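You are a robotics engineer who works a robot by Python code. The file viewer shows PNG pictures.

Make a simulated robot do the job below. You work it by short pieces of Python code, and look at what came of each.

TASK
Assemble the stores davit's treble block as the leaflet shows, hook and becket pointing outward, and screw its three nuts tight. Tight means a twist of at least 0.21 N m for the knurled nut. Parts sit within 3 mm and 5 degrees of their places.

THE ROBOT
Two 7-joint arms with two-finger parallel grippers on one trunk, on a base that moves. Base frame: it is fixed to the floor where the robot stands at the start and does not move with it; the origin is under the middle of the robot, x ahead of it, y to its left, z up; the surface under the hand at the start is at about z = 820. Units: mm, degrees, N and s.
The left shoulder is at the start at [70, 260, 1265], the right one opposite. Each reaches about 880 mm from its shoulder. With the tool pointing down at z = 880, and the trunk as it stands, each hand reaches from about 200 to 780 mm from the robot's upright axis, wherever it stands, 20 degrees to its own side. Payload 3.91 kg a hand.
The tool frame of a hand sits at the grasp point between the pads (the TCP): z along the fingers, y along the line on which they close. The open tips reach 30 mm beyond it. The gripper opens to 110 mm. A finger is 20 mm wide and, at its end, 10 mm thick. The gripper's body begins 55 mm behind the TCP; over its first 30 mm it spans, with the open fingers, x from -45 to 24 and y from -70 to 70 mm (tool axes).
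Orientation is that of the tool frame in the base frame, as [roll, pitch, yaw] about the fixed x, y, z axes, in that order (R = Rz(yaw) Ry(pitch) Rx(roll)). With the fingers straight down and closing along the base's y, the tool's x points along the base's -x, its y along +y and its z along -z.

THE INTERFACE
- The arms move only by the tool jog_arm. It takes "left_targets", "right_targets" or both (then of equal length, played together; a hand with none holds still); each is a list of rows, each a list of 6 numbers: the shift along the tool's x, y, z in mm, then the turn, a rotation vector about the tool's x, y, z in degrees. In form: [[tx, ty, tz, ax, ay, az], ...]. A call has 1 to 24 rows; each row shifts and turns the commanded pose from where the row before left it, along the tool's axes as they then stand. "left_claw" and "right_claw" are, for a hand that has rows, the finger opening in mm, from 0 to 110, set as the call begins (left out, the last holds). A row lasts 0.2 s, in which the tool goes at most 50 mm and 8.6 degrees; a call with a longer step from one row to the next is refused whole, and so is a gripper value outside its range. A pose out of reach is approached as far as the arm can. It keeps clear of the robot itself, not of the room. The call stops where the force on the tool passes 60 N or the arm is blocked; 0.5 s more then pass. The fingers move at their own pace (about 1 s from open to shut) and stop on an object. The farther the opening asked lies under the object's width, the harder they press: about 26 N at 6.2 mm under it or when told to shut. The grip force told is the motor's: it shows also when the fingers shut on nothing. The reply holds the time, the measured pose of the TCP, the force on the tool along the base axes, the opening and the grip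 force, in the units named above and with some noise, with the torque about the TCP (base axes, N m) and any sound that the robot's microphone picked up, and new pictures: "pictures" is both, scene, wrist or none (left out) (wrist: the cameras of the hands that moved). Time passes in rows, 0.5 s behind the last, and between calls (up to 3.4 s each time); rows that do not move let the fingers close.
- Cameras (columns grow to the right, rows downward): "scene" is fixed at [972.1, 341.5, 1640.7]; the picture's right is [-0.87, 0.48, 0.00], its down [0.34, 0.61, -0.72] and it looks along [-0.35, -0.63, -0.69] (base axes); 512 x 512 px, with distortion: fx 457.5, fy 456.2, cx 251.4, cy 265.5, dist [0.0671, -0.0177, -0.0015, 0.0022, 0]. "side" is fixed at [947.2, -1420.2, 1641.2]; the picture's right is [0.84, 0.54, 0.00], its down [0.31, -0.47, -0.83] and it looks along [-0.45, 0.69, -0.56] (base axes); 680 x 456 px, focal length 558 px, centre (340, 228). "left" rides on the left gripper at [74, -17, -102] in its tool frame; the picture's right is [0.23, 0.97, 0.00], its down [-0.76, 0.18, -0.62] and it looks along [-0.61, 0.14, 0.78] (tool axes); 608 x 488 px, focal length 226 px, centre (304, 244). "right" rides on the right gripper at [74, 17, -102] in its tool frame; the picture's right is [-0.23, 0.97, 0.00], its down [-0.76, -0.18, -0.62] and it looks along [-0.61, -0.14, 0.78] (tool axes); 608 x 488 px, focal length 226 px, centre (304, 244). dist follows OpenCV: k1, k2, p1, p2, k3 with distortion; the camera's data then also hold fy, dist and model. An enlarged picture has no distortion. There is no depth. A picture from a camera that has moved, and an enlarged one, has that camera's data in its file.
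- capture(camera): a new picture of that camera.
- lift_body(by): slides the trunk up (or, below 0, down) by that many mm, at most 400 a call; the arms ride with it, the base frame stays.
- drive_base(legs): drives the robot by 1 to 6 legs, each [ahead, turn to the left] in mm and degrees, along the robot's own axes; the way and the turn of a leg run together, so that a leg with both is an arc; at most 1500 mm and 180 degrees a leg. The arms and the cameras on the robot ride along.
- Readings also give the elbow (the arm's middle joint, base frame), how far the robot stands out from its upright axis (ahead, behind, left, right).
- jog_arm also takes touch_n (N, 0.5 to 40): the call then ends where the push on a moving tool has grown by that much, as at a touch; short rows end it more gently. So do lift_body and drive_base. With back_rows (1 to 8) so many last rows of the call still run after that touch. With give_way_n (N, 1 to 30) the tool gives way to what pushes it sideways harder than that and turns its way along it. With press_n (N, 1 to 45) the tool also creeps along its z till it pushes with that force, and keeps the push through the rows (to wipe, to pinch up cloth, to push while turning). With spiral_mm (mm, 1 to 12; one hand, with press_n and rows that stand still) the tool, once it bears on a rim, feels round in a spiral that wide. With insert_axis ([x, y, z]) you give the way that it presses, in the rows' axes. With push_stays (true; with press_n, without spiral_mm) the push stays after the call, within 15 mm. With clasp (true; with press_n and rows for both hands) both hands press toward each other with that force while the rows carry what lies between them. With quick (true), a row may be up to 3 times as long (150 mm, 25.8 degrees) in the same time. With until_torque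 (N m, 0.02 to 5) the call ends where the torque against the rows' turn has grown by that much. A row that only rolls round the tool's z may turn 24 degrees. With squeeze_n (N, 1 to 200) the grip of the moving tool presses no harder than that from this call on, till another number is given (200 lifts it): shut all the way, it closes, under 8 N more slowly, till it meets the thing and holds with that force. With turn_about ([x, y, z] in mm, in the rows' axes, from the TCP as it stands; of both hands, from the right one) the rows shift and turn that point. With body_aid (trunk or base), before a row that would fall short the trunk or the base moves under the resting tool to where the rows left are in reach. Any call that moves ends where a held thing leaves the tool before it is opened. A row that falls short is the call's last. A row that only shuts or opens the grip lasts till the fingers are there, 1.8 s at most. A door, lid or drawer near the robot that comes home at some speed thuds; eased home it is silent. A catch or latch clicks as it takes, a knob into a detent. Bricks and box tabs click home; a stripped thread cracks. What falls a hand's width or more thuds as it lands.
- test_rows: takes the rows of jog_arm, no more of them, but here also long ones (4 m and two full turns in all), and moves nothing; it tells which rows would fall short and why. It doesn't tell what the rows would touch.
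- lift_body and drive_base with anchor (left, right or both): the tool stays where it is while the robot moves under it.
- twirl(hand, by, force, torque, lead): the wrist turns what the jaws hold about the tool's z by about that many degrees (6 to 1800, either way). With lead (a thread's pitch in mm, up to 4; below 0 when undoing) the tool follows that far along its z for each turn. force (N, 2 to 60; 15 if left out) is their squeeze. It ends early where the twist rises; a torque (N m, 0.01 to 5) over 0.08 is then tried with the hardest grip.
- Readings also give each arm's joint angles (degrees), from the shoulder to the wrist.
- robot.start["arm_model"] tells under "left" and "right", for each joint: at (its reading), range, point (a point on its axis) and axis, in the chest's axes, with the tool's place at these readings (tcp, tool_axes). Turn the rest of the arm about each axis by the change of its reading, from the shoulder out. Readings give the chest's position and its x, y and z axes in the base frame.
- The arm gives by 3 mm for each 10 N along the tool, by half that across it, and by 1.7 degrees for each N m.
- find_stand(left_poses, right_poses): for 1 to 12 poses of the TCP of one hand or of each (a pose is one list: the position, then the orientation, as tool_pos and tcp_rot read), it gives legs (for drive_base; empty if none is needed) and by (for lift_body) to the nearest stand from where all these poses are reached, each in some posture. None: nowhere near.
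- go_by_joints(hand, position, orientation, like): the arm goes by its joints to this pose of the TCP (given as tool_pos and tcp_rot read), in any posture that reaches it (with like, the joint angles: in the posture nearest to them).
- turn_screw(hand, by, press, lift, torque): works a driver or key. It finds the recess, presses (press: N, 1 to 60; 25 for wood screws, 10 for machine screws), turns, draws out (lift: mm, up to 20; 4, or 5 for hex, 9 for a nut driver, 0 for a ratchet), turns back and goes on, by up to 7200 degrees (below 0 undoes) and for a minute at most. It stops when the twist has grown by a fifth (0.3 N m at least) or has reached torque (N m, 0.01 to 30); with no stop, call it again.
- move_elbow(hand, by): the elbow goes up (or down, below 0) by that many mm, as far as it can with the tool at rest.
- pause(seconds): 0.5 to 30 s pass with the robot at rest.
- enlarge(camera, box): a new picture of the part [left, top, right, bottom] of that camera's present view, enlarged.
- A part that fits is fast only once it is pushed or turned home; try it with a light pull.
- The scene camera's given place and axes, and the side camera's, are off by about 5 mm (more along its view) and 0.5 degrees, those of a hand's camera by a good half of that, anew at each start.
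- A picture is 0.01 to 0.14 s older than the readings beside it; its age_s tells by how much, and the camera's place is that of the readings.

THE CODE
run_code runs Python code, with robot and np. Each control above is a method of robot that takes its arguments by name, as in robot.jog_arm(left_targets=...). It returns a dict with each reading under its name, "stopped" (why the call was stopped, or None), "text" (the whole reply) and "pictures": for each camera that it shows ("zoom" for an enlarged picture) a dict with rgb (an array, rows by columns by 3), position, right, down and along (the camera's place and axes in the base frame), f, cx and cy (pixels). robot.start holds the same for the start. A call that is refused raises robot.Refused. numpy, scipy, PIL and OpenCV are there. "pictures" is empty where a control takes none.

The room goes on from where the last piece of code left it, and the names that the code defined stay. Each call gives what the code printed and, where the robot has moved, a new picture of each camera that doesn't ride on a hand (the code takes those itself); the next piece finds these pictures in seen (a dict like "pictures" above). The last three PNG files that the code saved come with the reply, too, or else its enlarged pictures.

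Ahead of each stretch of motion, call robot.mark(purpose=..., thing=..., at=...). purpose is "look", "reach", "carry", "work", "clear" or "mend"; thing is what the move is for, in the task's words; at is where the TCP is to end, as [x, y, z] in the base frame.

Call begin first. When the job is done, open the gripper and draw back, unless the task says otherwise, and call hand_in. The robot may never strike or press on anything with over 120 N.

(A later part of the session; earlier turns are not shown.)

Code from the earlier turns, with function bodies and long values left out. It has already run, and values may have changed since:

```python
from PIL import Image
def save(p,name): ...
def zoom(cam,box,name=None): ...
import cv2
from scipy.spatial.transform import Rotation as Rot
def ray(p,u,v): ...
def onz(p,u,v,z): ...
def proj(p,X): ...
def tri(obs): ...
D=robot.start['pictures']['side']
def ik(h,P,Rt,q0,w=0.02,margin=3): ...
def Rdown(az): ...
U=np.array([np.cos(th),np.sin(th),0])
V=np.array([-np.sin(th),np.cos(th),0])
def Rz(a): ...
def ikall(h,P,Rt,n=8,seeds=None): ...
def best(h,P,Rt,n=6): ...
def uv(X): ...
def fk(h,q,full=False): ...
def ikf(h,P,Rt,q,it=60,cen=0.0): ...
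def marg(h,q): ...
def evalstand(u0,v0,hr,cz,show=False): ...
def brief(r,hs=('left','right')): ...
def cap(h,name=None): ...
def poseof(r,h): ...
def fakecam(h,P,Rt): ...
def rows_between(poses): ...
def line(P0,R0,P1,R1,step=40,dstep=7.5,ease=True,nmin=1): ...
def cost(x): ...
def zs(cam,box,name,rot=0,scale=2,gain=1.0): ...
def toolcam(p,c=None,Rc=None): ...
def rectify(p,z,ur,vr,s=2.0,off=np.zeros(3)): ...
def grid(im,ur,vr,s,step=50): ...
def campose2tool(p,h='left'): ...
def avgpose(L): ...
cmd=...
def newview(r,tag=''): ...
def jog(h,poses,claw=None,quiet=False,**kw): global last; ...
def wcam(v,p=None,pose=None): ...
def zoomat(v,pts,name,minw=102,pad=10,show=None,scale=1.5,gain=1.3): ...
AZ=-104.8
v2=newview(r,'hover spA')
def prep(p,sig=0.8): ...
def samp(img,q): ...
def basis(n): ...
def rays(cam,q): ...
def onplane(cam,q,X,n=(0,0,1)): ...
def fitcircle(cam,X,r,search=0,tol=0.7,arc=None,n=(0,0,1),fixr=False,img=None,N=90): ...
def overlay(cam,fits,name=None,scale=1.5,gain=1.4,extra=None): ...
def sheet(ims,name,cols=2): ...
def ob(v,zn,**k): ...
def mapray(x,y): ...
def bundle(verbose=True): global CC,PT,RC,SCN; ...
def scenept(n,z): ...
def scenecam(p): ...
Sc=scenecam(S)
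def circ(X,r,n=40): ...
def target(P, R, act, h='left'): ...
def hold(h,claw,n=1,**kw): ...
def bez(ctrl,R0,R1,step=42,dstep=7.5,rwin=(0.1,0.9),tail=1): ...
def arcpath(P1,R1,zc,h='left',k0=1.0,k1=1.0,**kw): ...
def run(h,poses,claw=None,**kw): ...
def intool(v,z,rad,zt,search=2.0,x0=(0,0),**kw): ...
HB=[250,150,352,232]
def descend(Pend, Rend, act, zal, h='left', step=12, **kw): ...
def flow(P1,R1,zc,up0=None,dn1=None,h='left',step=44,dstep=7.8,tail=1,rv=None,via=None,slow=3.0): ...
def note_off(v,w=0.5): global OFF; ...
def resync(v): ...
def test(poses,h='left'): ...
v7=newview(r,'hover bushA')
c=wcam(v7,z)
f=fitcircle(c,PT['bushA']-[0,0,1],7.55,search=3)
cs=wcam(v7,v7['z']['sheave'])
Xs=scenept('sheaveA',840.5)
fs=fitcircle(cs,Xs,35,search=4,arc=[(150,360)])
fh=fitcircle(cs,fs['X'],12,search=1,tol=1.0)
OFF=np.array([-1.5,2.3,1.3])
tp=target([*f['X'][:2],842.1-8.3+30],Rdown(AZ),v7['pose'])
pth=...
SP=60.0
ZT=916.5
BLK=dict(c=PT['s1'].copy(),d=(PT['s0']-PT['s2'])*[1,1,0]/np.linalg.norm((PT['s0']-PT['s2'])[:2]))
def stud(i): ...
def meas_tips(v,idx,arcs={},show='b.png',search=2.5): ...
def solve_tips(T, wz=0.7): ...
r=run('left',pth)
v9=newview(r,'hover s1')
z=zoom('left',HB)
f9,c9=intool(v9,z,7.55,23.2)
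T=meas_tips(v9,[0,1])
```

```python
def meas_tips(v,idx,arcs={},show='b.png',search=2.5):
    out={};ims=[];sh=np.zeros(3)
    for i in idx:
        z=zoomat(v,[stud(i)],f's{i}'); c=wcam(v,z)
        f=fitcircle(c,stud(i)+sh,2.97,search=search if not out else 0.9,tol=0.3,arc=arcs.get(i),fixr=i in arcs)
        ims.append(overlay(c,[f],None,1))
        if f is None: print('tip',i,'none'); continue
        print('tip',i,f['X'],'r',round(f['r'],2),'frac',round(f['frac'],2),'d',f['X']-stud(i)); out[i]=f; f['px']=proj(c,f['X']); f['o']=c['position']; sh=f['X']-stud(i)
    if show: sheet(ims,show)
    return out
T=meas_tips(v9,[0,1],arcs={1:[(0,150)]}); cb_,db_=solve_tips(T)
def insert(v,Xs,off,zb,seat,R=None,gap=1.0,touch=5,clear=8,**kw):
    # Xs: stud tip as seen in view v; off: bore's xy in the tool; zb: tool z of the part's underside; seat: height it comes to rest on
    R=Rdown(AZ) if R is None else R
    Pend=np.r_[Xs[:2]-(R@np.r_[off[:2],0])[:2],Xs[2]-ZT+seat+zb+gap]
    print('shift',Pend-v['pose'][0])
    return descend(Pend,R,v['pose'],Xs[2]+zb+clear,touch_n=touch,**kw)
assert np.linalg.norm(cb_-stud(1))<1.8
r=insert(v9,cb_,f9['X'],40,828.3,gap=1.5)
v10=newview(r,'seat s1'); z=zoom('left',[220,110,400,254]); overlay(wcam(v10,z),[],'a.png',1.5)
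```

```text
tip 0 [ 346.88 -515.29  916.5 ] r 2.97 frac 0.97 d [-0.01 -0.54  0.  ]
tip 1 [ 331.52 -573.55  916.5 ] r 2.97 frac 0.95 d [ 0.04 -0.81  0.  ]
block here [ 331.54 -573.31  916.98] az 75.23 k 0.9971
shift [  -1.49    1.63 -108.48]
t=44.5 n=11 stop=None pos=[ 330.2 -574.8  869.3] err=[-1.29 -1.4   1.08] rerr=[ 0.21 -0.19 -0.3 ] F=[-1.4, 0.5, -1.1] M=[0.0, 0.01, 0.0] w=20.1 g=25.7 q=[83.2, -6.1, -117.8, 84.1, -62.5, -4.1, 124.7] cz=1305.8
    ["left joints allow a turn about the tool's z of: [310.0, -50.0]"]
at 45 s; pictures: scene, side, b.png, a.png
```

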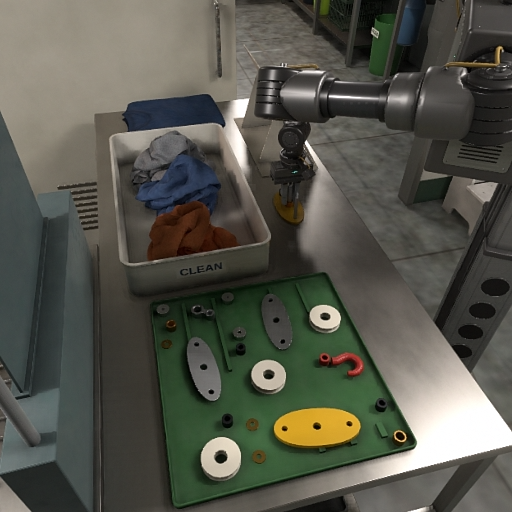

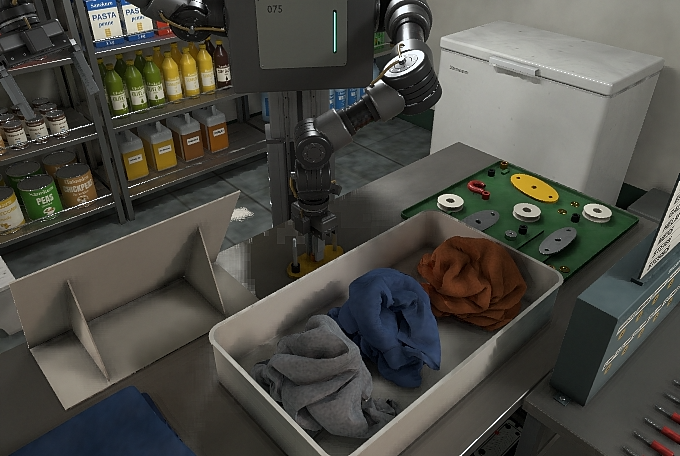

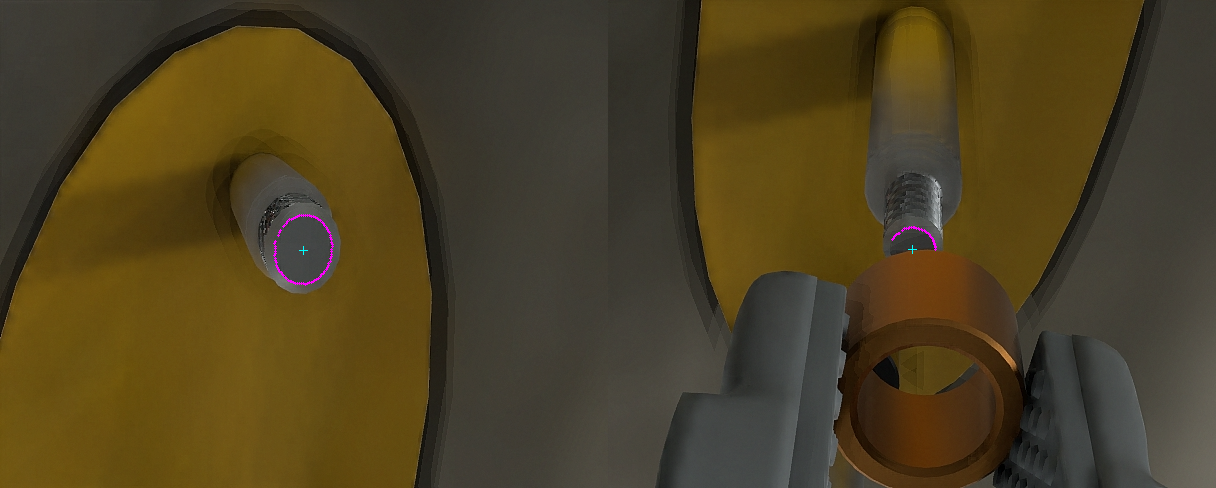

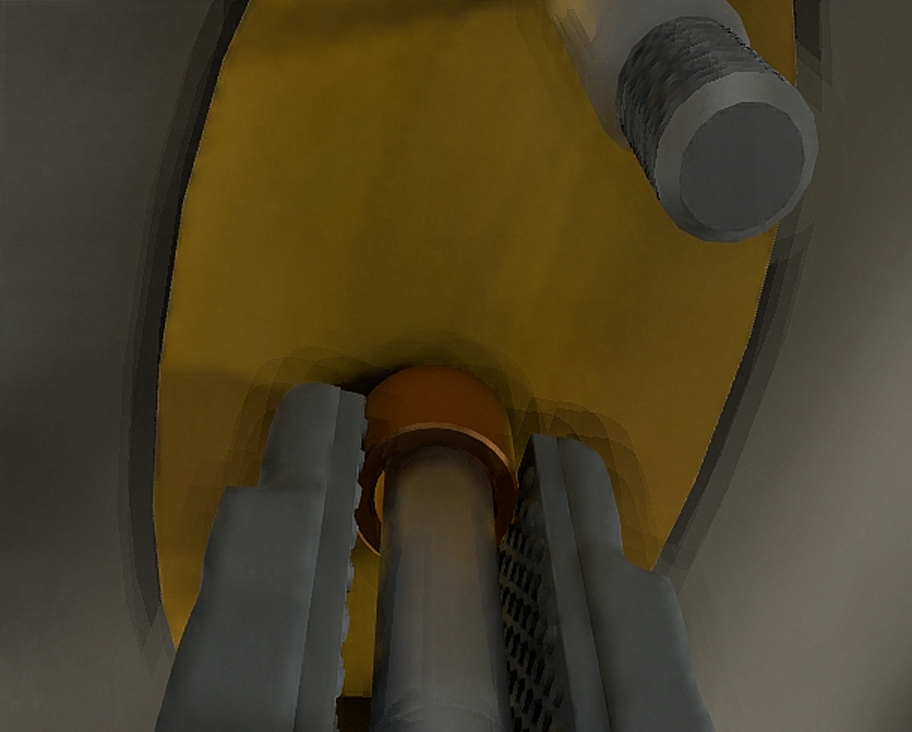

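```python
Dn=D
print('basket corner',tri([(Sc,268,238),(D,432,210)]),tri([(Sc,124,266),(D,562,277)]))
note_off(v9); note_off(v10); print(OFF)
ob(v9,'s0',s0=T[0]['px']); ob(v9,'s1',s1=T[1]['px']); ob(v7,'sheave',sheaveA=proj(wcam(v7,v7['z']['sheave']),fh['X']+[0,0,1]))
bundle(False)
def release(thing,claw,at):
    robot.mark(purpose='clear',thing=thing,at=[float(x) for x in at]); return hold('left',claw,quiet=True)
def goto(P,R,zc,claw=None,purpose=None,thing=None,**kw):
    pth=flow(np.asarray(P,float)-OFF,R,zc,**kw); ok,t=test(pth)
    if not ok: print('NOT MOVED:',t); return None
    if purpose: robot.mark(purpose=purpose,thing=thing,at=[float(x) for x in P])
    r=run('left',pth,claw=claw)
    if 'out of reach' in r['text'] or r['stopped']: raise RuntimeError('path not completed')
    return r
Xp=scenept('spC',842.2); print(Xp,uv(Xp))
release('bronze bush',34,[331,-573,960])
r=goto([*Xp[:2],864.0],Rdown(AZ),1000,purpose='reach',thing='black spacer',up0=955,dn1=885)
v11=newview(r,'at spC'); note_off(v11)
z=zoom('left',HB); v11['z']['held']=z; f,c=intool(v11,z,5.56,v11['pose'][0][2]-841.2,search=4); print('in tool',f['X'],f['r'],f['frac']); overlay(c,[f],'a.png'); save(v11['full'],'b.png')
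```

```text
basket corner (array([ 525.69, -369.93,  933.88]), [np.float64(0.4973272850377389), np.float64(0.4973272850376694)]) (array([ 851.54, -447.66,  927.55]), [np.float64(3.2487263021038206), np.float64(3.248726302103674)])
[-0.64 -0.51 28.57]
[ 702.92 -181.71  842.2 ] [725.97  -8.79 842.2 ]
t=50.1 n=22 stop=None pos=[ 701.7 -181.1  853.1] err=[-1.86  0.1  17.67] rerr=[ 0.07 -0.12 -0.2 ] F=[-0.6, 5.0, 44.0] M=[0.16, 0.42, -0.07] w=33.5 g=0.1 q=[80.4, 66.9, -119.5, 93.1, -52.0, -5.5, 59.0] cz=1307.1
    ["left joints allow a turn about the tool's z of: [230.0, -120.0]"]
in tool [ 0.12  0.8  12.76] 5.542257415581327 0.9
at 50 s; pictures: scene, side, a.png, b.png
```

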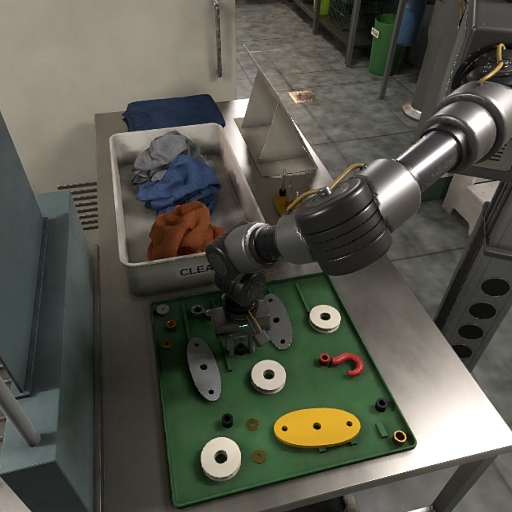

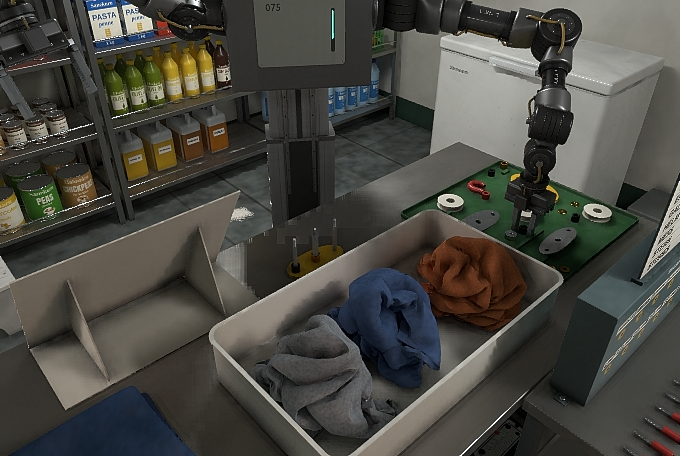

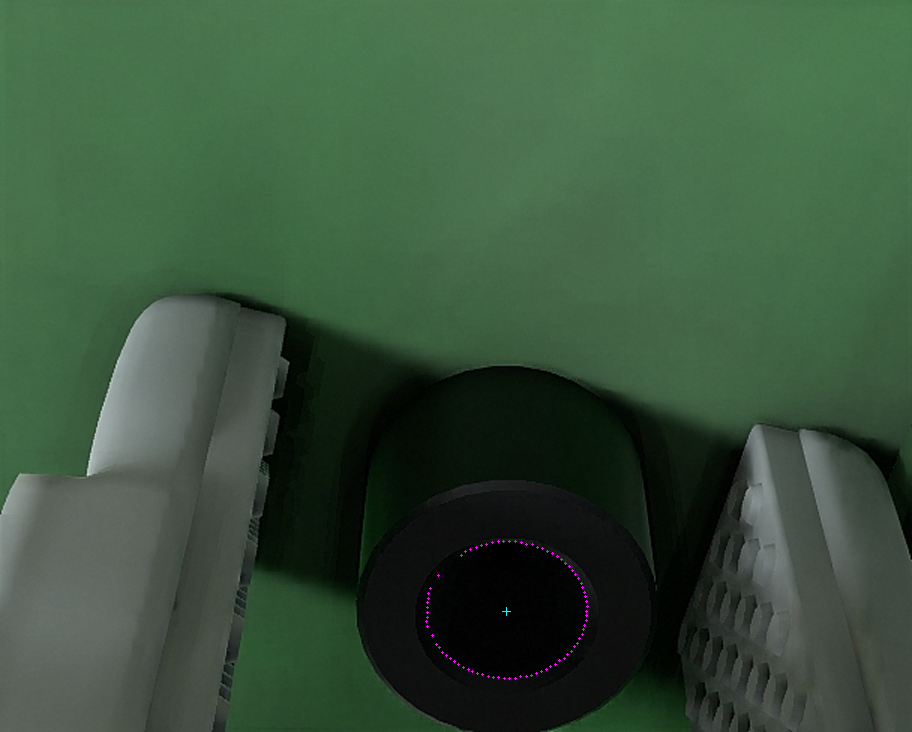

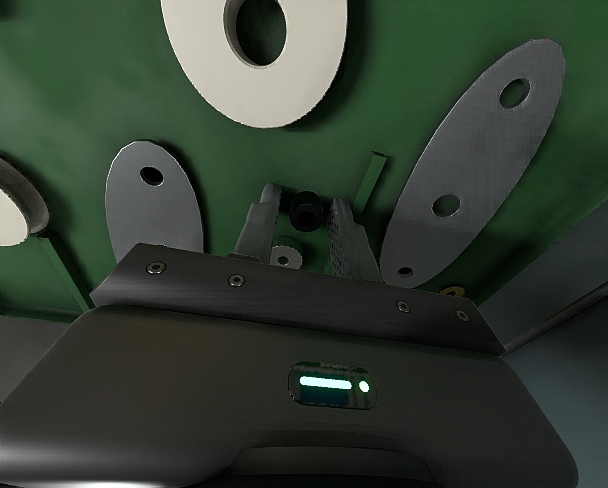

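```python
OFF=np.array([-1.2,-0.3,1.3])
def note_off(v,w=0.4):
    global OFF
    d=v['pose'][0]-v['cmd'][0]
    if np.abs(d-OFF).max()<4: OFF=(1-w)*OFF+w*d
    else: print('offset not taken',d)
P,R=cmd['left']; Pn=np.r_[P[:2]+(R@np.array([0.1,0.8,0]))[:2],864-OFF[2]]
robot.mark(purpose='mend',thing='black spacer',at=[702,-181,864])
r=jog('left',line(P,R,Pn,R,step=15,ease=False)+[(Pn,R)])
v11=newview(r,'at spC'); print(v11['pose'][0]-cmd['left'][0])
z=zoom('left',HB); f,c=intool(v11,z,5.56,v11['pose'][0][2]-841.2,search=4); print('in tool',f['X'],f['r'],f['frac']); overlay(c,[f],'a.png')
v11['z']['plateB']=zoom('left',[370,30,608,221]); v11['z']['plateB2']=zoom('left',[360,180,500,292]); v11['z']['plateA']=zoom('left',[90,130,230,242]); v11['z']['sheave']=zoom('left',[160,0,360,160])
sheet([v11['z'][k]['rgb'] for k in ('plateB','plateB2','plateA','sheave')],'b.png')
```

```text
t=51.1 n=3 stop=None pos=[ 702.3 -182.3  865.1] err=[-2.06 -1.    2.4 ] rerr=[ 0.07 -0.12 -0.2 ] F=[-0.3, 0.1, -0.6] M=[-0.03, -0.02, 0.0] w=34.2 g=0.0 q=[82.1, 68.3, -118.6, 95.7, -54.5, -6.4, 59.9] cz=1308.8
    ["left joints allow a turn about the tool's z of: [230.0, -110.0]"]
[-1.93 -1.42  2.38]
in tool [ 0.62 -0.44 23.88] 5.546017194740541 0.9222222222222223
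at 51 s; pictures: scene, side, a.png, b.png
```

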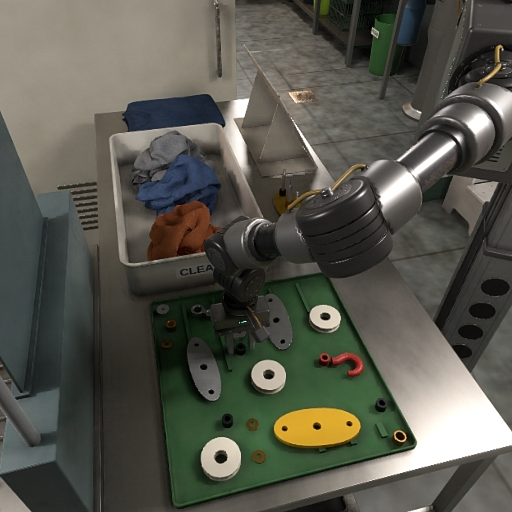

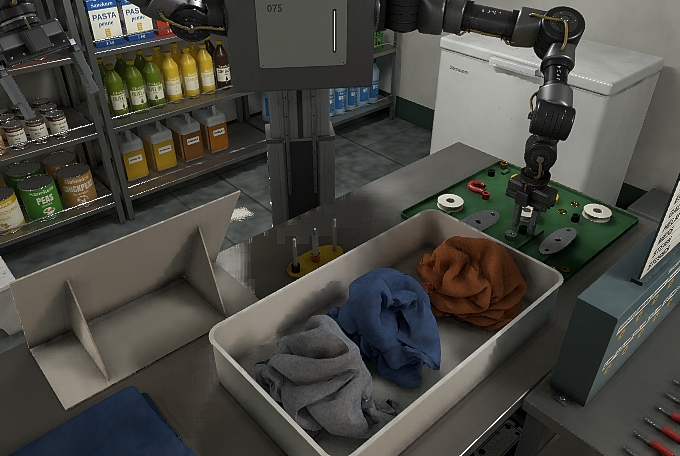

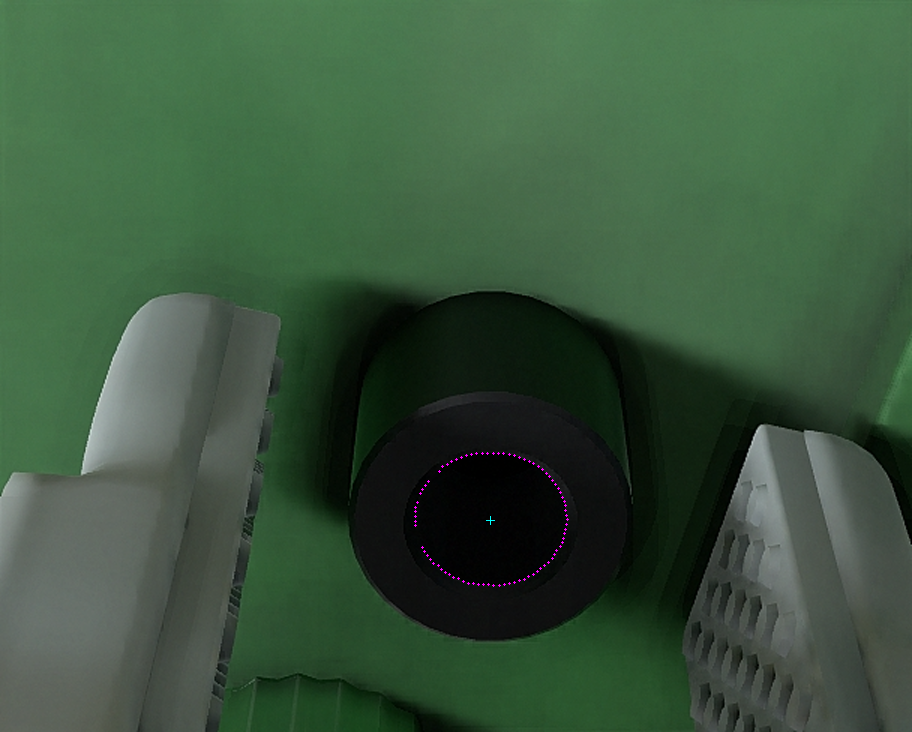

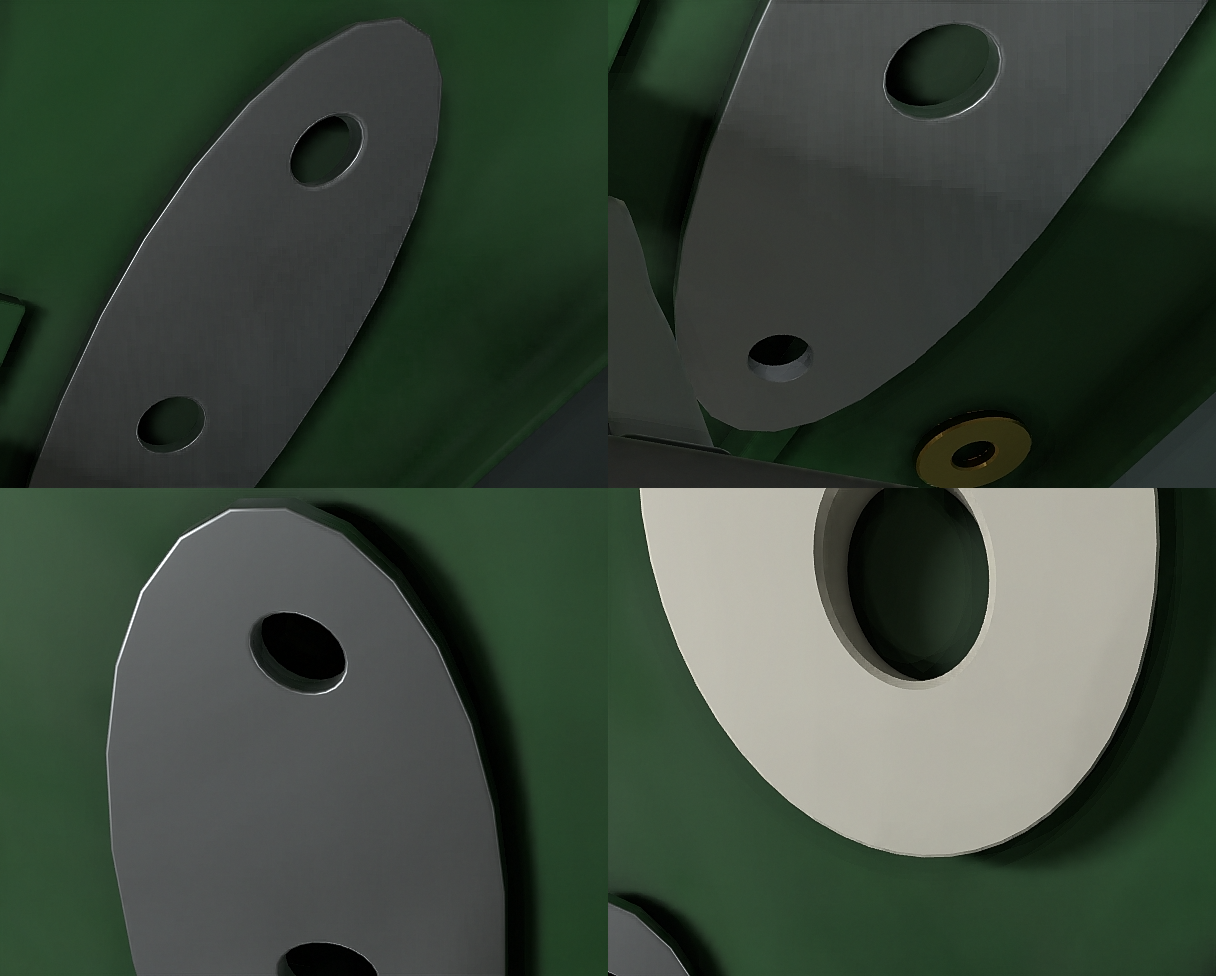

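```python
note_off(v11); print(OFF)
def clearance(pth,rad=32,low=42):
    # least height of the hand's or load's underside over basket, and over the stud tips while moving sideways
    P=np.array([p[0] for p in pth])+OFF; P=np.concatenate([np.linspace(a,b,5) for a,b in zip(P[:-1],P[1:])]); u=P@U; v=P@V; zb=P[:,2]-low
    db=np.hypot(np.maximum(0,586-u),np.maximum(0,v+224)); m=db<rad+8
    cb=(zb[m]-936).min() if m.any() else 999
    ds=np.min([np.linalg.norm(P[:,:2]-stud(i)[:2],axis=1) for i in range(3)],0); side=(np.linalg.norm(P[:,:2]-P[0,:2],axis=1)>2)&(np.linalg.norm(P[:,:2]-P[-1,:2],axis=1)>2)
    m=(ds<rad+10)&side; cs=(zb[m]-ZT).min() if m.any() else 999
    m=(u>440)&(v>-200)&side; ct=(zb[m]-843).min() if m.any() else 999
    return round(cb),round(cs),round(ct)
def goto(P,R,zc,claw=None,purpose=None,thing=None,rad=32,low=42,dry=False,at=None,**kw):
    pth=flow(np.asarray(P,float)-OFF,R,zc,**kw); ok,t=test(pth); cl=clearance(pth,rad,low)
    print('rows',len(pth)-1,'clear(basket,studs,tray)',cl,t[:300])
    if dry: return pth
    if not ok or min(cl)<4: raise RuntimeError('NOT MOVED')
    if purpose: robot.mark(purpose=purpose,thing=thing,at=[float(x) for x in (P if at is None else at)])
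    r=run('left',pth,claw=claw)
    if 'out of reach' in r['text'] or r['stopped']: raise RuntimeError('path not completed')
    return r
robot.mark(purpose='reach',thing='black spacer',at=[702,-182,865])
r=hold('left',0)
r=goto(np.r_[stud(0)[:2],ZT+41+28],Rdown(AZ),1020,purpose='carry',thing='black spacer',up0=885,at=[347,-515,870])
v12=newview(r,'hover s0'); note_off(v12)
z=zoom('left',HB); v12['z']['held']=z; f12,c12=intool(v12,z,5.56,23.9); print('in tool',f12['X'],f12['r'],f12['frac']); overlay(c12,[f12],'a.png')
T=meas_tips(v12,[0]); cb_,db_=solve_tips(T)
```

```text
[-1.49 -0.75  1.73]
t=51.9 n=1 stop=None pos=[ 702.5 -181.8  865.3] err=[-1.86 -0.5   2.6 ] rerr=[ 0.07 -0.12 -0.  ] F=[-0.1, 0.4, 0.0] M=[0.0, 0.01, 0.0] w=19.2 g=25.8 q=[82.1, 68.3, -118.5, 95.5, -54.5, -6.2, 59.9] cz=1306.4
    ["left joints allow a turn about the tool's z of: [230.0, -110.0]"]
rows 18 clear(basket,studs,tray) (37, 36, 30) every row is in reach
t=55.8 n=18 stop=None pos=[ 348.  -513.7  984.2] err=[-0.38  0.3   0.43] rerr=[ 0.1  -0.03 -0.2 ] F=[0.9, 0.6, -0.8] M=[0.02, -0.01, -0.01] w=19.2 g=25.5 q=[96.4, 3.8, -110.5, 110.1, -69.0, -0.6, 138.8] cz=1303.5
    ["left joints allow a turn about the tool's z of: [320.0, -30.0]"]
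in tool [ 0.14 -0.19 23.9 ] 5.541246526714779 0.9666666666666667
tip 0 [ 347.58 -513.15  916.5 ] r 2.95 frac 0.58 d [0.69 1.6  0.  ]
block here [ 332.17 -571.13  916.5 ] az 75.11 k 1
at 56 s; pictures: scene, side, a.png, b.png
```

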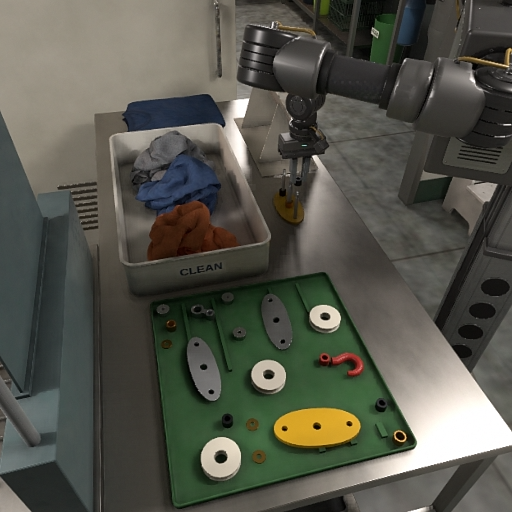

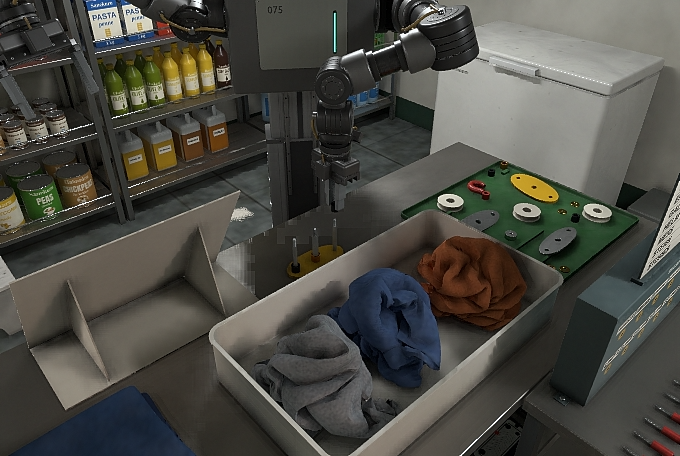

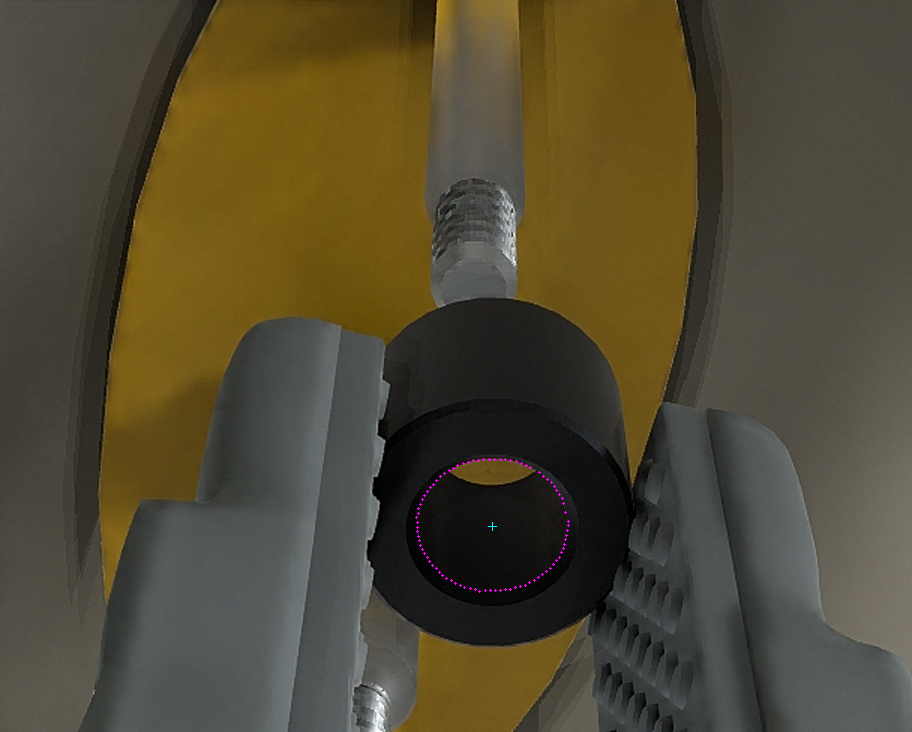

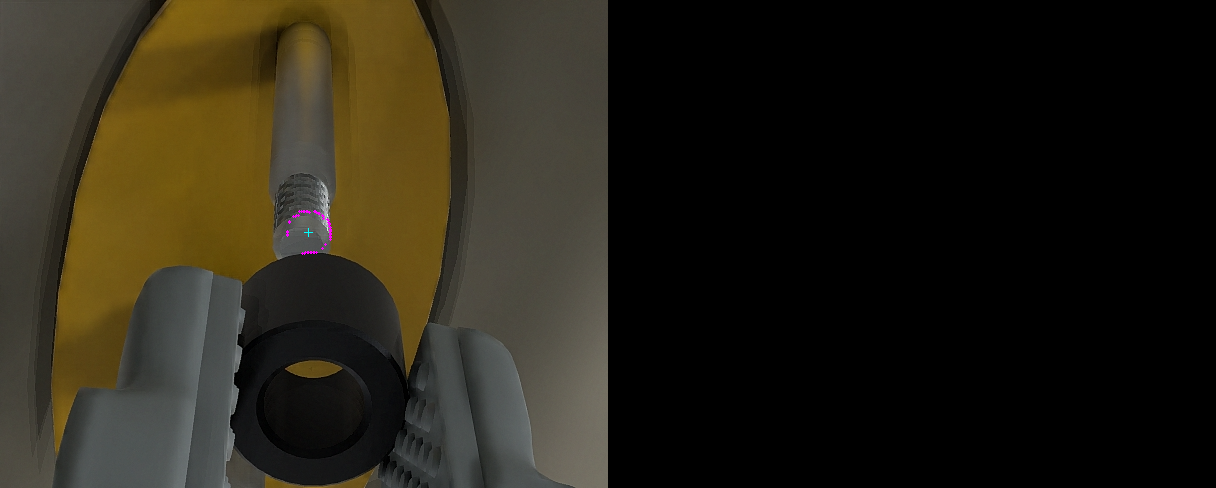

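```python
def stud_edges(X,o,i,zlow=None):
    # model edge points and outward normals of a stud with tip X, seen from o
    P=[];N=[]; a=np.radians(np.arange(0,360,8)); dirs=np.c_[np.cos(a),np.sin(a),0*a]
    for r_,dz in ((2.97,0),(3.97,-1.0)):
        P.append(X+dirs*r_+[0,0,dz]); N.append(dirs)
    h=(o-X)[:2]; L=np.linalg.norm(h); t=np.r_[-h[1],h[0],0]/L; e=np.r_[h/L,0]
    if L>30:
        segs=[(3.9,-2,-14)]+([((7 if i==1 else 5),-24,zlow-ZT)] if zlow is not None and zlow<ZT-28 else [])
        for r_,z0,z1 in segs:
            zz=np.linspace(z0,z1,14)
            for sg in (1,-1):
                n=sg*t*np.sqrt(1-(r_/L)**2)+e*r_/L; P.append(X+n*r_+np.outer(zz,[0,0,1])); N.append(np.tile(n,(14,1)))
    return np.concatenate(P),np.concatenate(N)
def held_mask(z,cyls,w):
    m=np.zeros(z['rgb'].shape[:2],np.uint8); c=toolcam(z)
    hulls=[np.r_[circ([x,y,z0],r_),circ([x,y,z1],r_)] for x,y,r_,z0,z1 in cyls]
    for sg in (1,-1): hulls.append(np.array([[x,sg*(w/2+y),zz] for x in (-10,10) for y in (0,11) for zz in (30,-50)]))
    for hp in hulls: cv2.fillConvexPoly(m,cv2.convexHull(proj(c,hp).astype(np.int32)),1)
    return cv2.dilate(m,np.ones((11,11),np.uint8))
def fit_stud(c,X0,i,mask=None,search=2.5,zlow=None):
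    img=prep(c); P,N=stud_edges(X0,c['position'],i,zlow); px=np.linalg.norm(X0-c['position'])/c['f']
    def score(O,dd):
        Q=P[None]+O[:,None]; q=proj(c,Q.reshape(-1,3)).reshape(len(O),-1,2)
        i1,k1=samp(img,proj(c,(Q+N*dd).reshape(-1,3)).reshape(len(O),-1,2)); i0,k0=samp(img,proj(c,(Q-N*dd).reshape(-1,3)).reshape(len(O),-1,2))
        w=(k1&k0)
        if mask is not None: w=w&(mask[np.clip(q[...,1].astype(int),0,487),np.clip(q[...,0].astype(int),0,607)]==0)
        return (np.sqrt(np.linalg.norm(i1-i0,axis=-1))*w).sum(1)/np.maximum(w.sum(1),25),w
    O0=np.zeros(3)
    for rad,st,dd in ((search,0.2,max(0.25,1.5*px)),(0.3,0.04,max(0.12,1.0*px))):
        g=np.arange(-rad,rad+1e-6,st); ox,oy=np.meshgrid(g,g); O=O0+np.c_[ox.ravel(),oy.ravel(),0*ox.ravel()]; sc,w=score(O,dd); j=np.argmax(sc); O0=O[j]
    return dict(X=X0+O0,pts=proj(c,(P+O0)[w[j]]),r=2.97,frac=w[j].mean(),sc=sc[j])
def meas_tips(v,idx,cyls=(),zlow=None,show='b.png',search=2.5):
    out={};ims=[]
    for i in idx:
        z=zoomat(v,[stud(i)],f's{i}'); c=wcam(v,z)
        f=fit_stud(c,stud(i),i,held_mask(z,cyls,v['w']),search,zlow)
        q=proj(c,f['X']); im=overlay(c,[f],None,2.5,1.6); x=int(np.clip(q[0]*2.5-250,0,1520-500)); y=int(np.clip(q[1]*2.5-330,0,1220-500)); ims.append(im[y:y+500,x:x+500])
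        print('tip',i,f['X'],'score',round(f['sc'],2),'seen',round(f['frac'],2),'d',f['X']-stud(i)); out[i]=f; f['px']=q; f['o']=c['position']
    if show: sheet(ims,show,cols=len(ims))
    return out
T=meas_tips(v12,[0],[(f12['X'][0],f12['X'][1],10.5,23,41)],zlow=850); cb_,db_=solve_tips(T)
```

```text
tip 0 [ 346.53 -515.23  916.5 ] score 4.6 seen 0.71 d [-0.36 -0.48  0.  ]
block here [ 331.12 -573.22  916.5 ] az 75.11 k 1
at 56 s; pictures: b.png
```

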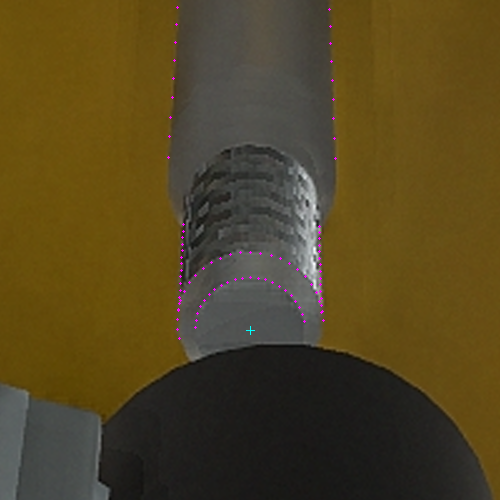

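```python
r=insert(v12,T[0]['X'],f12['X'],41,828.3,gap=1.5)
v13=newview(r,'seat s0'); note_off(v13); z=zoom('left',[220,110,400,254])
q=proj(D,[494,-165,835]); zs1=zoom('side',[q[0]-57,q[1]-38,q[0]+57,q[1]+38])
q=proj(Sc,[494,-165,835]); zs2=zoom('scene',[q[0]-43,q[1]-43,q[0]+43,q[1]+43])
c=wcam(v7,v7['z']['sheave'],v7['adj']); c2=wcam(v7,v7['z']['p'],v7['adj']); c3=wcam(v2,v2['z']['bush'],v2['adj'])
for zz in (828,832): print('rim inner',uv(onz(c2,147/1.5,150/1.5,zz)),uv(onz(c3,108,200,zz)),'outer',uv(onz(c2,112/1.5,150/1.5,zz)),uv(onz(c3,77,200,zz)))
overlay(wcam(v13,z),[],'a.png',1.2); Image.fromarray(zs1['rgb']).save('b.png'); Image.fromarray(zs2['rgb']).resize((900,900),Image.LANCZOS).save('c.png')
```

```text
shift [  -1.61   -0.86 -113.59]
t=60.8 n=12 stop=None pos=[ 346.5 -514.2  872.5] err=[-0.27  0.66  2.32] rerr=[ 0.19  0.   -0.3 ] F=[0.3, -0.4, 0.0] M=[-0.01, -0.02, -0.03] w=18.5 g=25.7 q=[84.0, 1.3, -118.6, 99.1, -62.5, -10.3, 130.6] cz=1304.8
    ["left joints allow a turn about the tool's z of: [310.0, -40.0]"]
rim inner [ 462.12 -111.14  828.  ] [ 462.69 -122.15  828.  ] outer [ 459.16 -111.8   828.  ] [ 458.45 -123.1   828.  ]
rim inner [ 462.35 -109.61  832.  ] [ 463.54 -121.25  832.  ] outer [ 459.45 -110.25  832.  ] [ 459.38 -122.18  832.  ]
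at 61 s; pictures: scene, side, a.png, b.png, c.png
```

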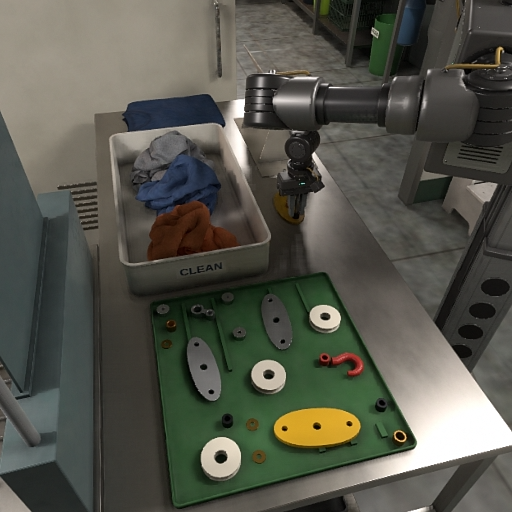

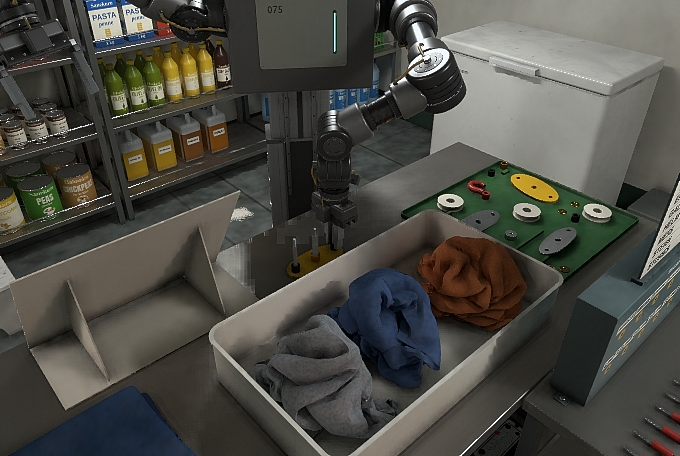

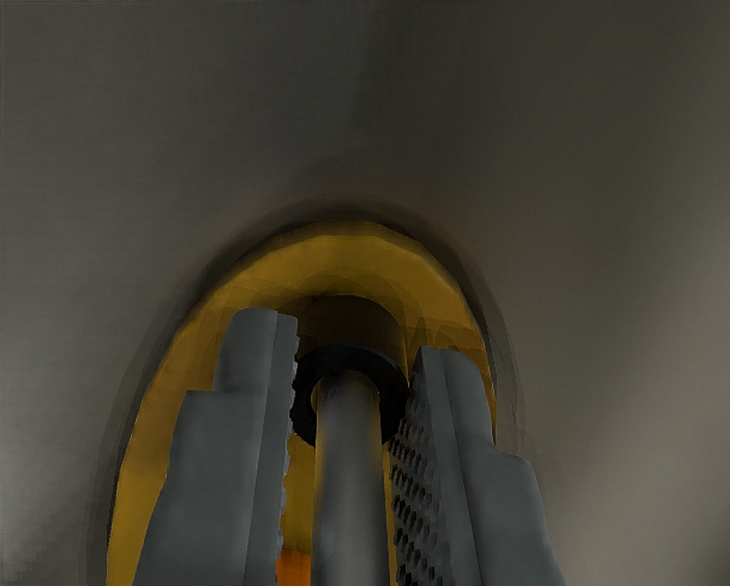

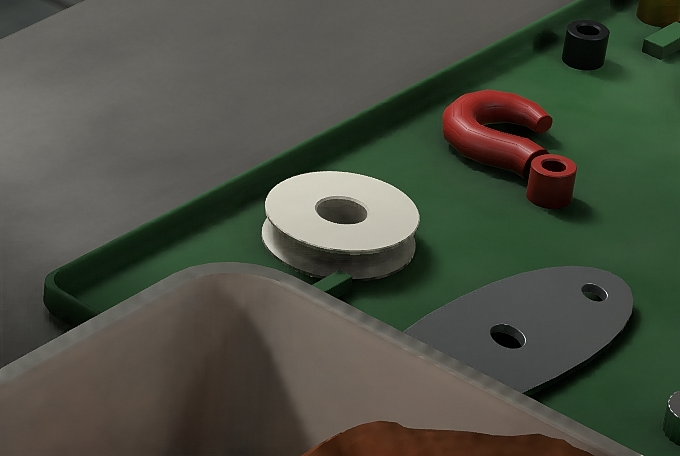

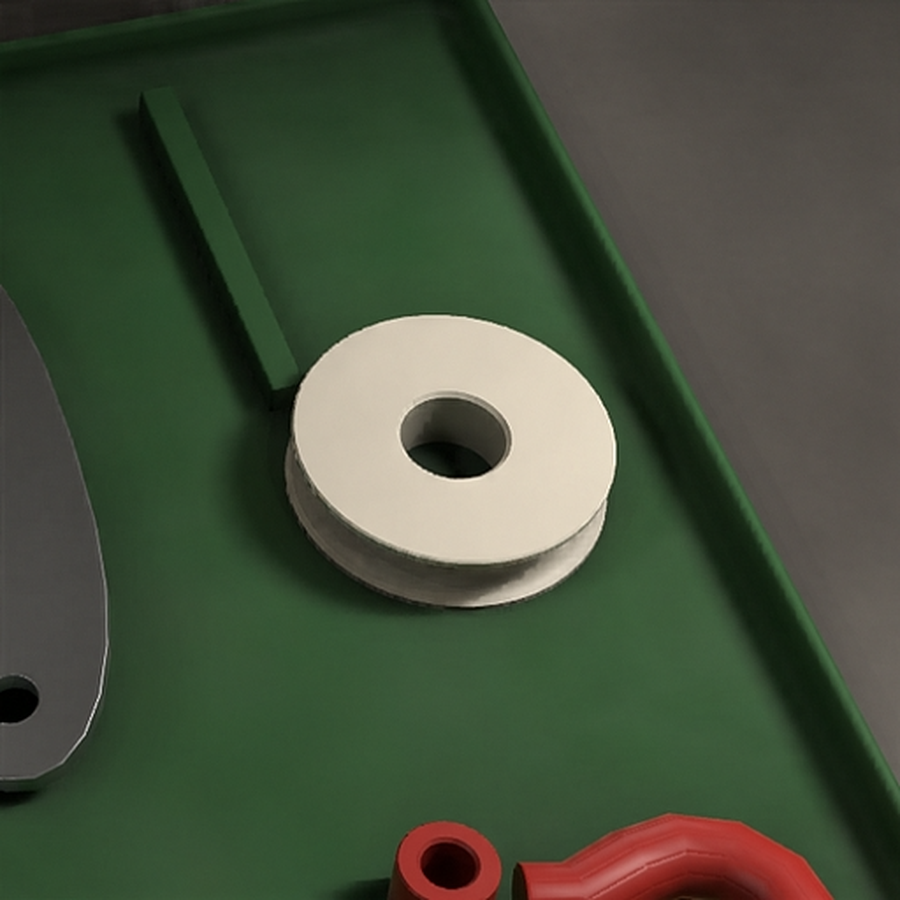

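```python
release('black spacer',32,[346,-515,955])
Xp=np.array([493.9,-164.6,841.0])
r=goto([*Xp[:2],885],Rdown(AZ),950,claw=82,purpose='reach',thing='sheave',up0=955,low=30,rad=55,at=[494,-164.6,855])
v14=newview(r,'hover sheaveA'); note_off(v14)
z=zoomat(v14,circ(Xp,37),'p',pad=4); c=wcam(v14,z)
fh=fitcircle(c,Xp-[0,0,1],11.42,search=3,tol=0.5); fs=fitcircle(c,fh['X']+[0,0,0.5],34.9,tol=0.6,arc=[(170,340)]); print(fh['X'],fh['r'],fh['frac'],fs['X'],fs['r'],fs['frac']); overlay(c,[fh,fs],'a.png',gain=1); save(v14['full'],'b.png')
```

```text
rows 16 clear(basket,studs,tray) (999, 6, 26) left hand would fall short: row 11 (row 11: joint 3, 4 at its end (1 is at the shoulder); short by 29.0 mm and 0.0 degrees; another posture of the arm reaches the last pose; with body_aid the robot looks for a place from which the rows are in reach)
Traceback (most recent call last):
  File "code42", line 4, in <module>
    r=goto([*Xp[:2],885],Rdown(AZ),950,claw=82,purpose='reach',thing='sheave',up0=955,low=30,rad=55,at=[494,-164.6,855])
  File "code39", line 16, in goto
    if not ok or min(cl)<4: raise RuntimeError('NOT MOVED')
                            ^^^^^^^^^^^^^^^^^^^^^^^^^^^^^^^
RuntimeError: NOT MOVED
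at 62 s; pictures: scene, side
```

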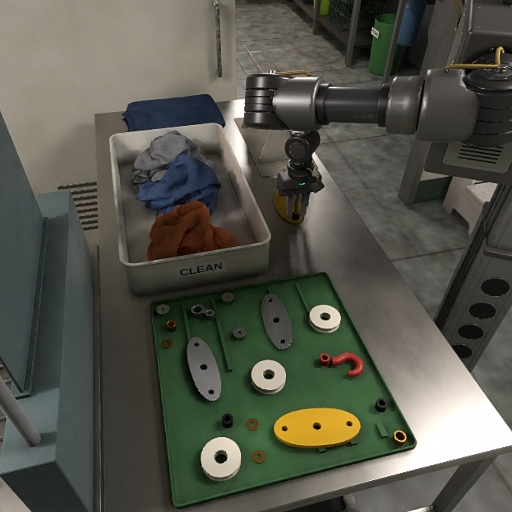

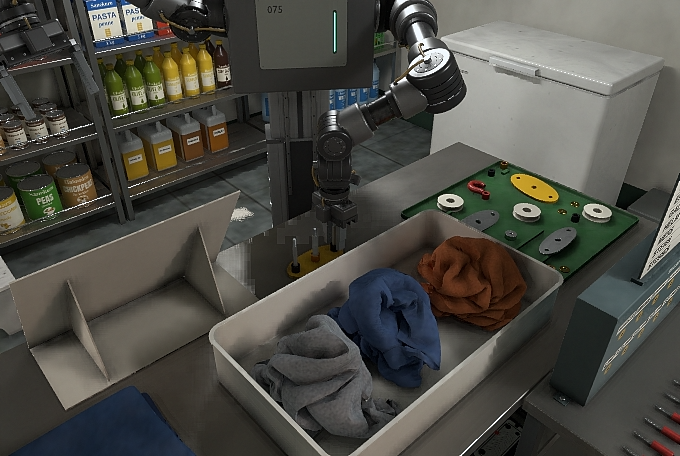

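```python
def W(u,v,z): return u*U+v*V+np.array([0,0,z])
def bpath(ctrl,R1,up0=None,dn1=None,h='left',step=44,dstep=7.8,tail=1,rv=None,slow=3.0,rwin=(0,1)):
    # straight up to up0, a smooth curve over the control points, straight down from dn1; ctrl[-1] is the true end
    P0,R0=cmd[h]; off=OFF if h=='left' else 0; ctrl=np.array(ctrl,float)-off; P1=ctrl[-1]
    A=np.r_[P0[:2],P0[2] if up0 is None else max(up0,P0[2])]; B=np.r_[P1[:2],P1[2] if dn1 is None else max(dn1,P1[2])]
    cp=[A]+([A+[0,0,22]] if up0 is not None else [])+list(ctrl[:-1])+([B+[0,0,22]] if dn1 is not None else [])+[B]
    from scipy.interpolate import BSpline
    cp=np.array(cp); k=min(3,len(cp)-1); kn=np.r_[[0]*k,np.linspace(0,1,len(cp)-k+1),[1]*k]
    mid=BSpline(kn,cp,k)(np.linspace(0,1,300))
    pts=np.r_[np.linspace(P0,A,40),mid,np.linspace(B,P1,40)]
    ds=np.linalg.norm(np.diff(pts,axis=0),axis=1)+1e-9; s=np.r_[0,np.cumsum(ds)]
    y=np.clip((s-s[40])/(s[339]-s[40]),0,1); y=np.clip((y-rwin[0])/(rwin[1]-rwin[0]),0,1)
    rv=Rot.from_matrix(R0.T@R1).as_rotvec() if rv is None else np.asarray(rv); ang=np.degrees(np.linalg.norm(rv))
    vmax=np.minimum(step,np.minimum(np.sqrt(8**2+2*13*s),np.sqrt(3**2+2*(26/slow)*(s[-1]-s))))
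    cost=np.maximum(ds/(0.5*(vmax[1:]+vmax[:-1])),np.diff(y)*ang/dstep); T=np.r_[0,np.cumsum(cost)]
    n=int(np.ceil(T[-1])); tt=np.linspace(0,T[-1],n+1)
    out=[(np.array([np.interp(x,T,pts[:,k]) for k in range(3)]),R0@Rot.from_rotvec(rv*np.interp(x,T,y)).as_matrix()) for x in tt]
    return out+[out[-1]]*tail
def go(ctrl,R,claw=None,purpose=None,thing=None,rad=32,low=42,dry=False,at=None,**kw):
    pth=bpath(ctrl,R,**kw); ok,t=test(pth); cl=clearance(pth,rad,low)
    print('rows',len(pth)-1,'clear(basket,studs,tray)',cl,t[:300])
    if dry: return pth
    if not ok or min(cl)<4: raise RuntimeError('NOT MOVED')
    if purpose: robot.mark(purpose=purpose,thing=thing,at=[float(x) for x in (ctrl[-1] if at is None else at)])
    r=run('left',pth,claw=claw)
    if 'out of reach' in r['text'] or r['stopped']: raise RuntimeError('path not completed')
    return r
for via in ([W(475,-330,965),W(520,-230,890),W(530,-120,885)],):
    pth=go(via+[[*Xp[:2],883]],Rdown(AZ),up0=950,low=30,rad=55,dry=True); print(np.array([uv(p[0]) for p in pth]))
```

```text
rows 16 clear(basket,studs,tray) (999, 7, 10) every row is in reach
[[ 459.58 -417.28  870.18]
 [ 459.58 -417.28  883.86]
 [ 459.58 -417.28  909.5 ]
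 [ 459.58 -417.28  947.05]
 [ 466.05 -386.41  965.07]
 [ 476.07 -346.3   956.92]
 [ 487.82 -308.86  941.4 ]
 [ 500.28 -273.04  922.79]
 [ 511.65 -236.18  905.64]
 [ 520.35 -196.68  893.68]
 [ 525.2  -155.27  887.15]
 [ 526.13 -116.63  884.01]
 [ 524.72  -85.86  882.55]
 [ 522.63  -63.14  881.79]
 [ 520.83  -48.39  881.38]
 [ 519.9   -41.57  881.2 ]
 [ 519.9   -41.57  881.2 ]]
at 62 s; pictures: scene, side
```

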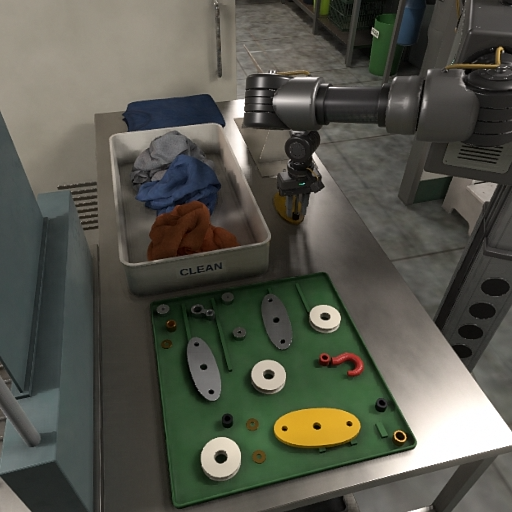

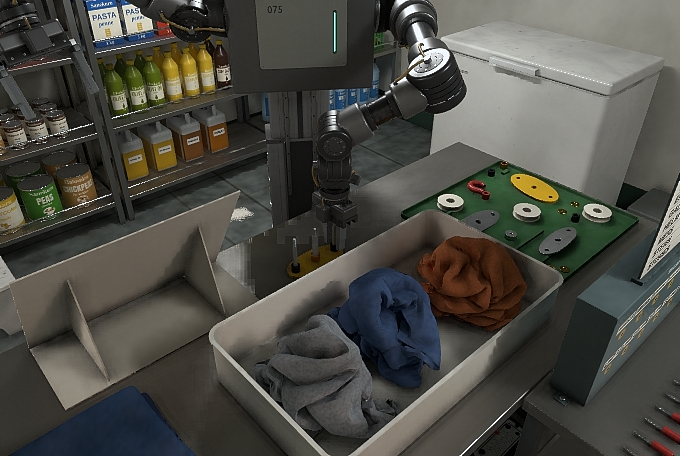

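```python
r=go(via+[[*Xp[:2],883]],Rdown(AZ),up0=950,low=30,rad=55,claw=82,purpose='reach',thing='sheave',at=[494,-164.6,855])
v14=newview(r,'hover sheaveA'); note_off(v14)
z=zoomat(v14,circ(Xp,37),'p',pad=4); c=wcam(v14,z)
fh=fitcircle(c,Xp-[0,0,1],11.42,search=3,tol=0.5); fs=fitcircle(c,fh['X']+[0,0,0.5],34.9,tol=0.6,arc=[(170,340)]); print(fh['X'],fh['r'],fh['frac'],fs['X'],fs['r'],fs['frac']); overlay(c,[fh,fs],'a.png',gain=1); save(v14['full'],'b.png')
print(v14['pose'][0],v14['camp'][0],v14['read'][0],cmd['left'][0]+OFF)
```

```text
rows 16 clear(basket,studs,tray) (999, 7, 10) every row is in reach
t=65.0 n=16 stop=None pos=[ 494.2 -163.3  885.6] err=[-0.77  1.09  4.4 ] rerr=[ 0.1  -0.03 -0.2 ] F=[-0.1, 0.4, -0.3] M=[0.01, -0.01, -0.02] w=82.2 g=0.1 q=[78.1, 66.3, -124.8, 136.5, -58.3, -35.1, 95.3] cz=1309.3
    ["left joints allow a turn about the tool's z of: [260.0, -70.0]"]
[ 495.35 -165.02  840.  ] 11.479165576501778 1.0 [ 495.36 -165.    840.5 ] 35.015616884672646 1.0
[ 494.33 -164.08  886.09] [ 494.47 -164.86  886.58] [ 494.2 -163.3  885.6] [ 494.07 -164.39  884.24]
at 65 s; pictures: scene, side, a.png, b.png
```

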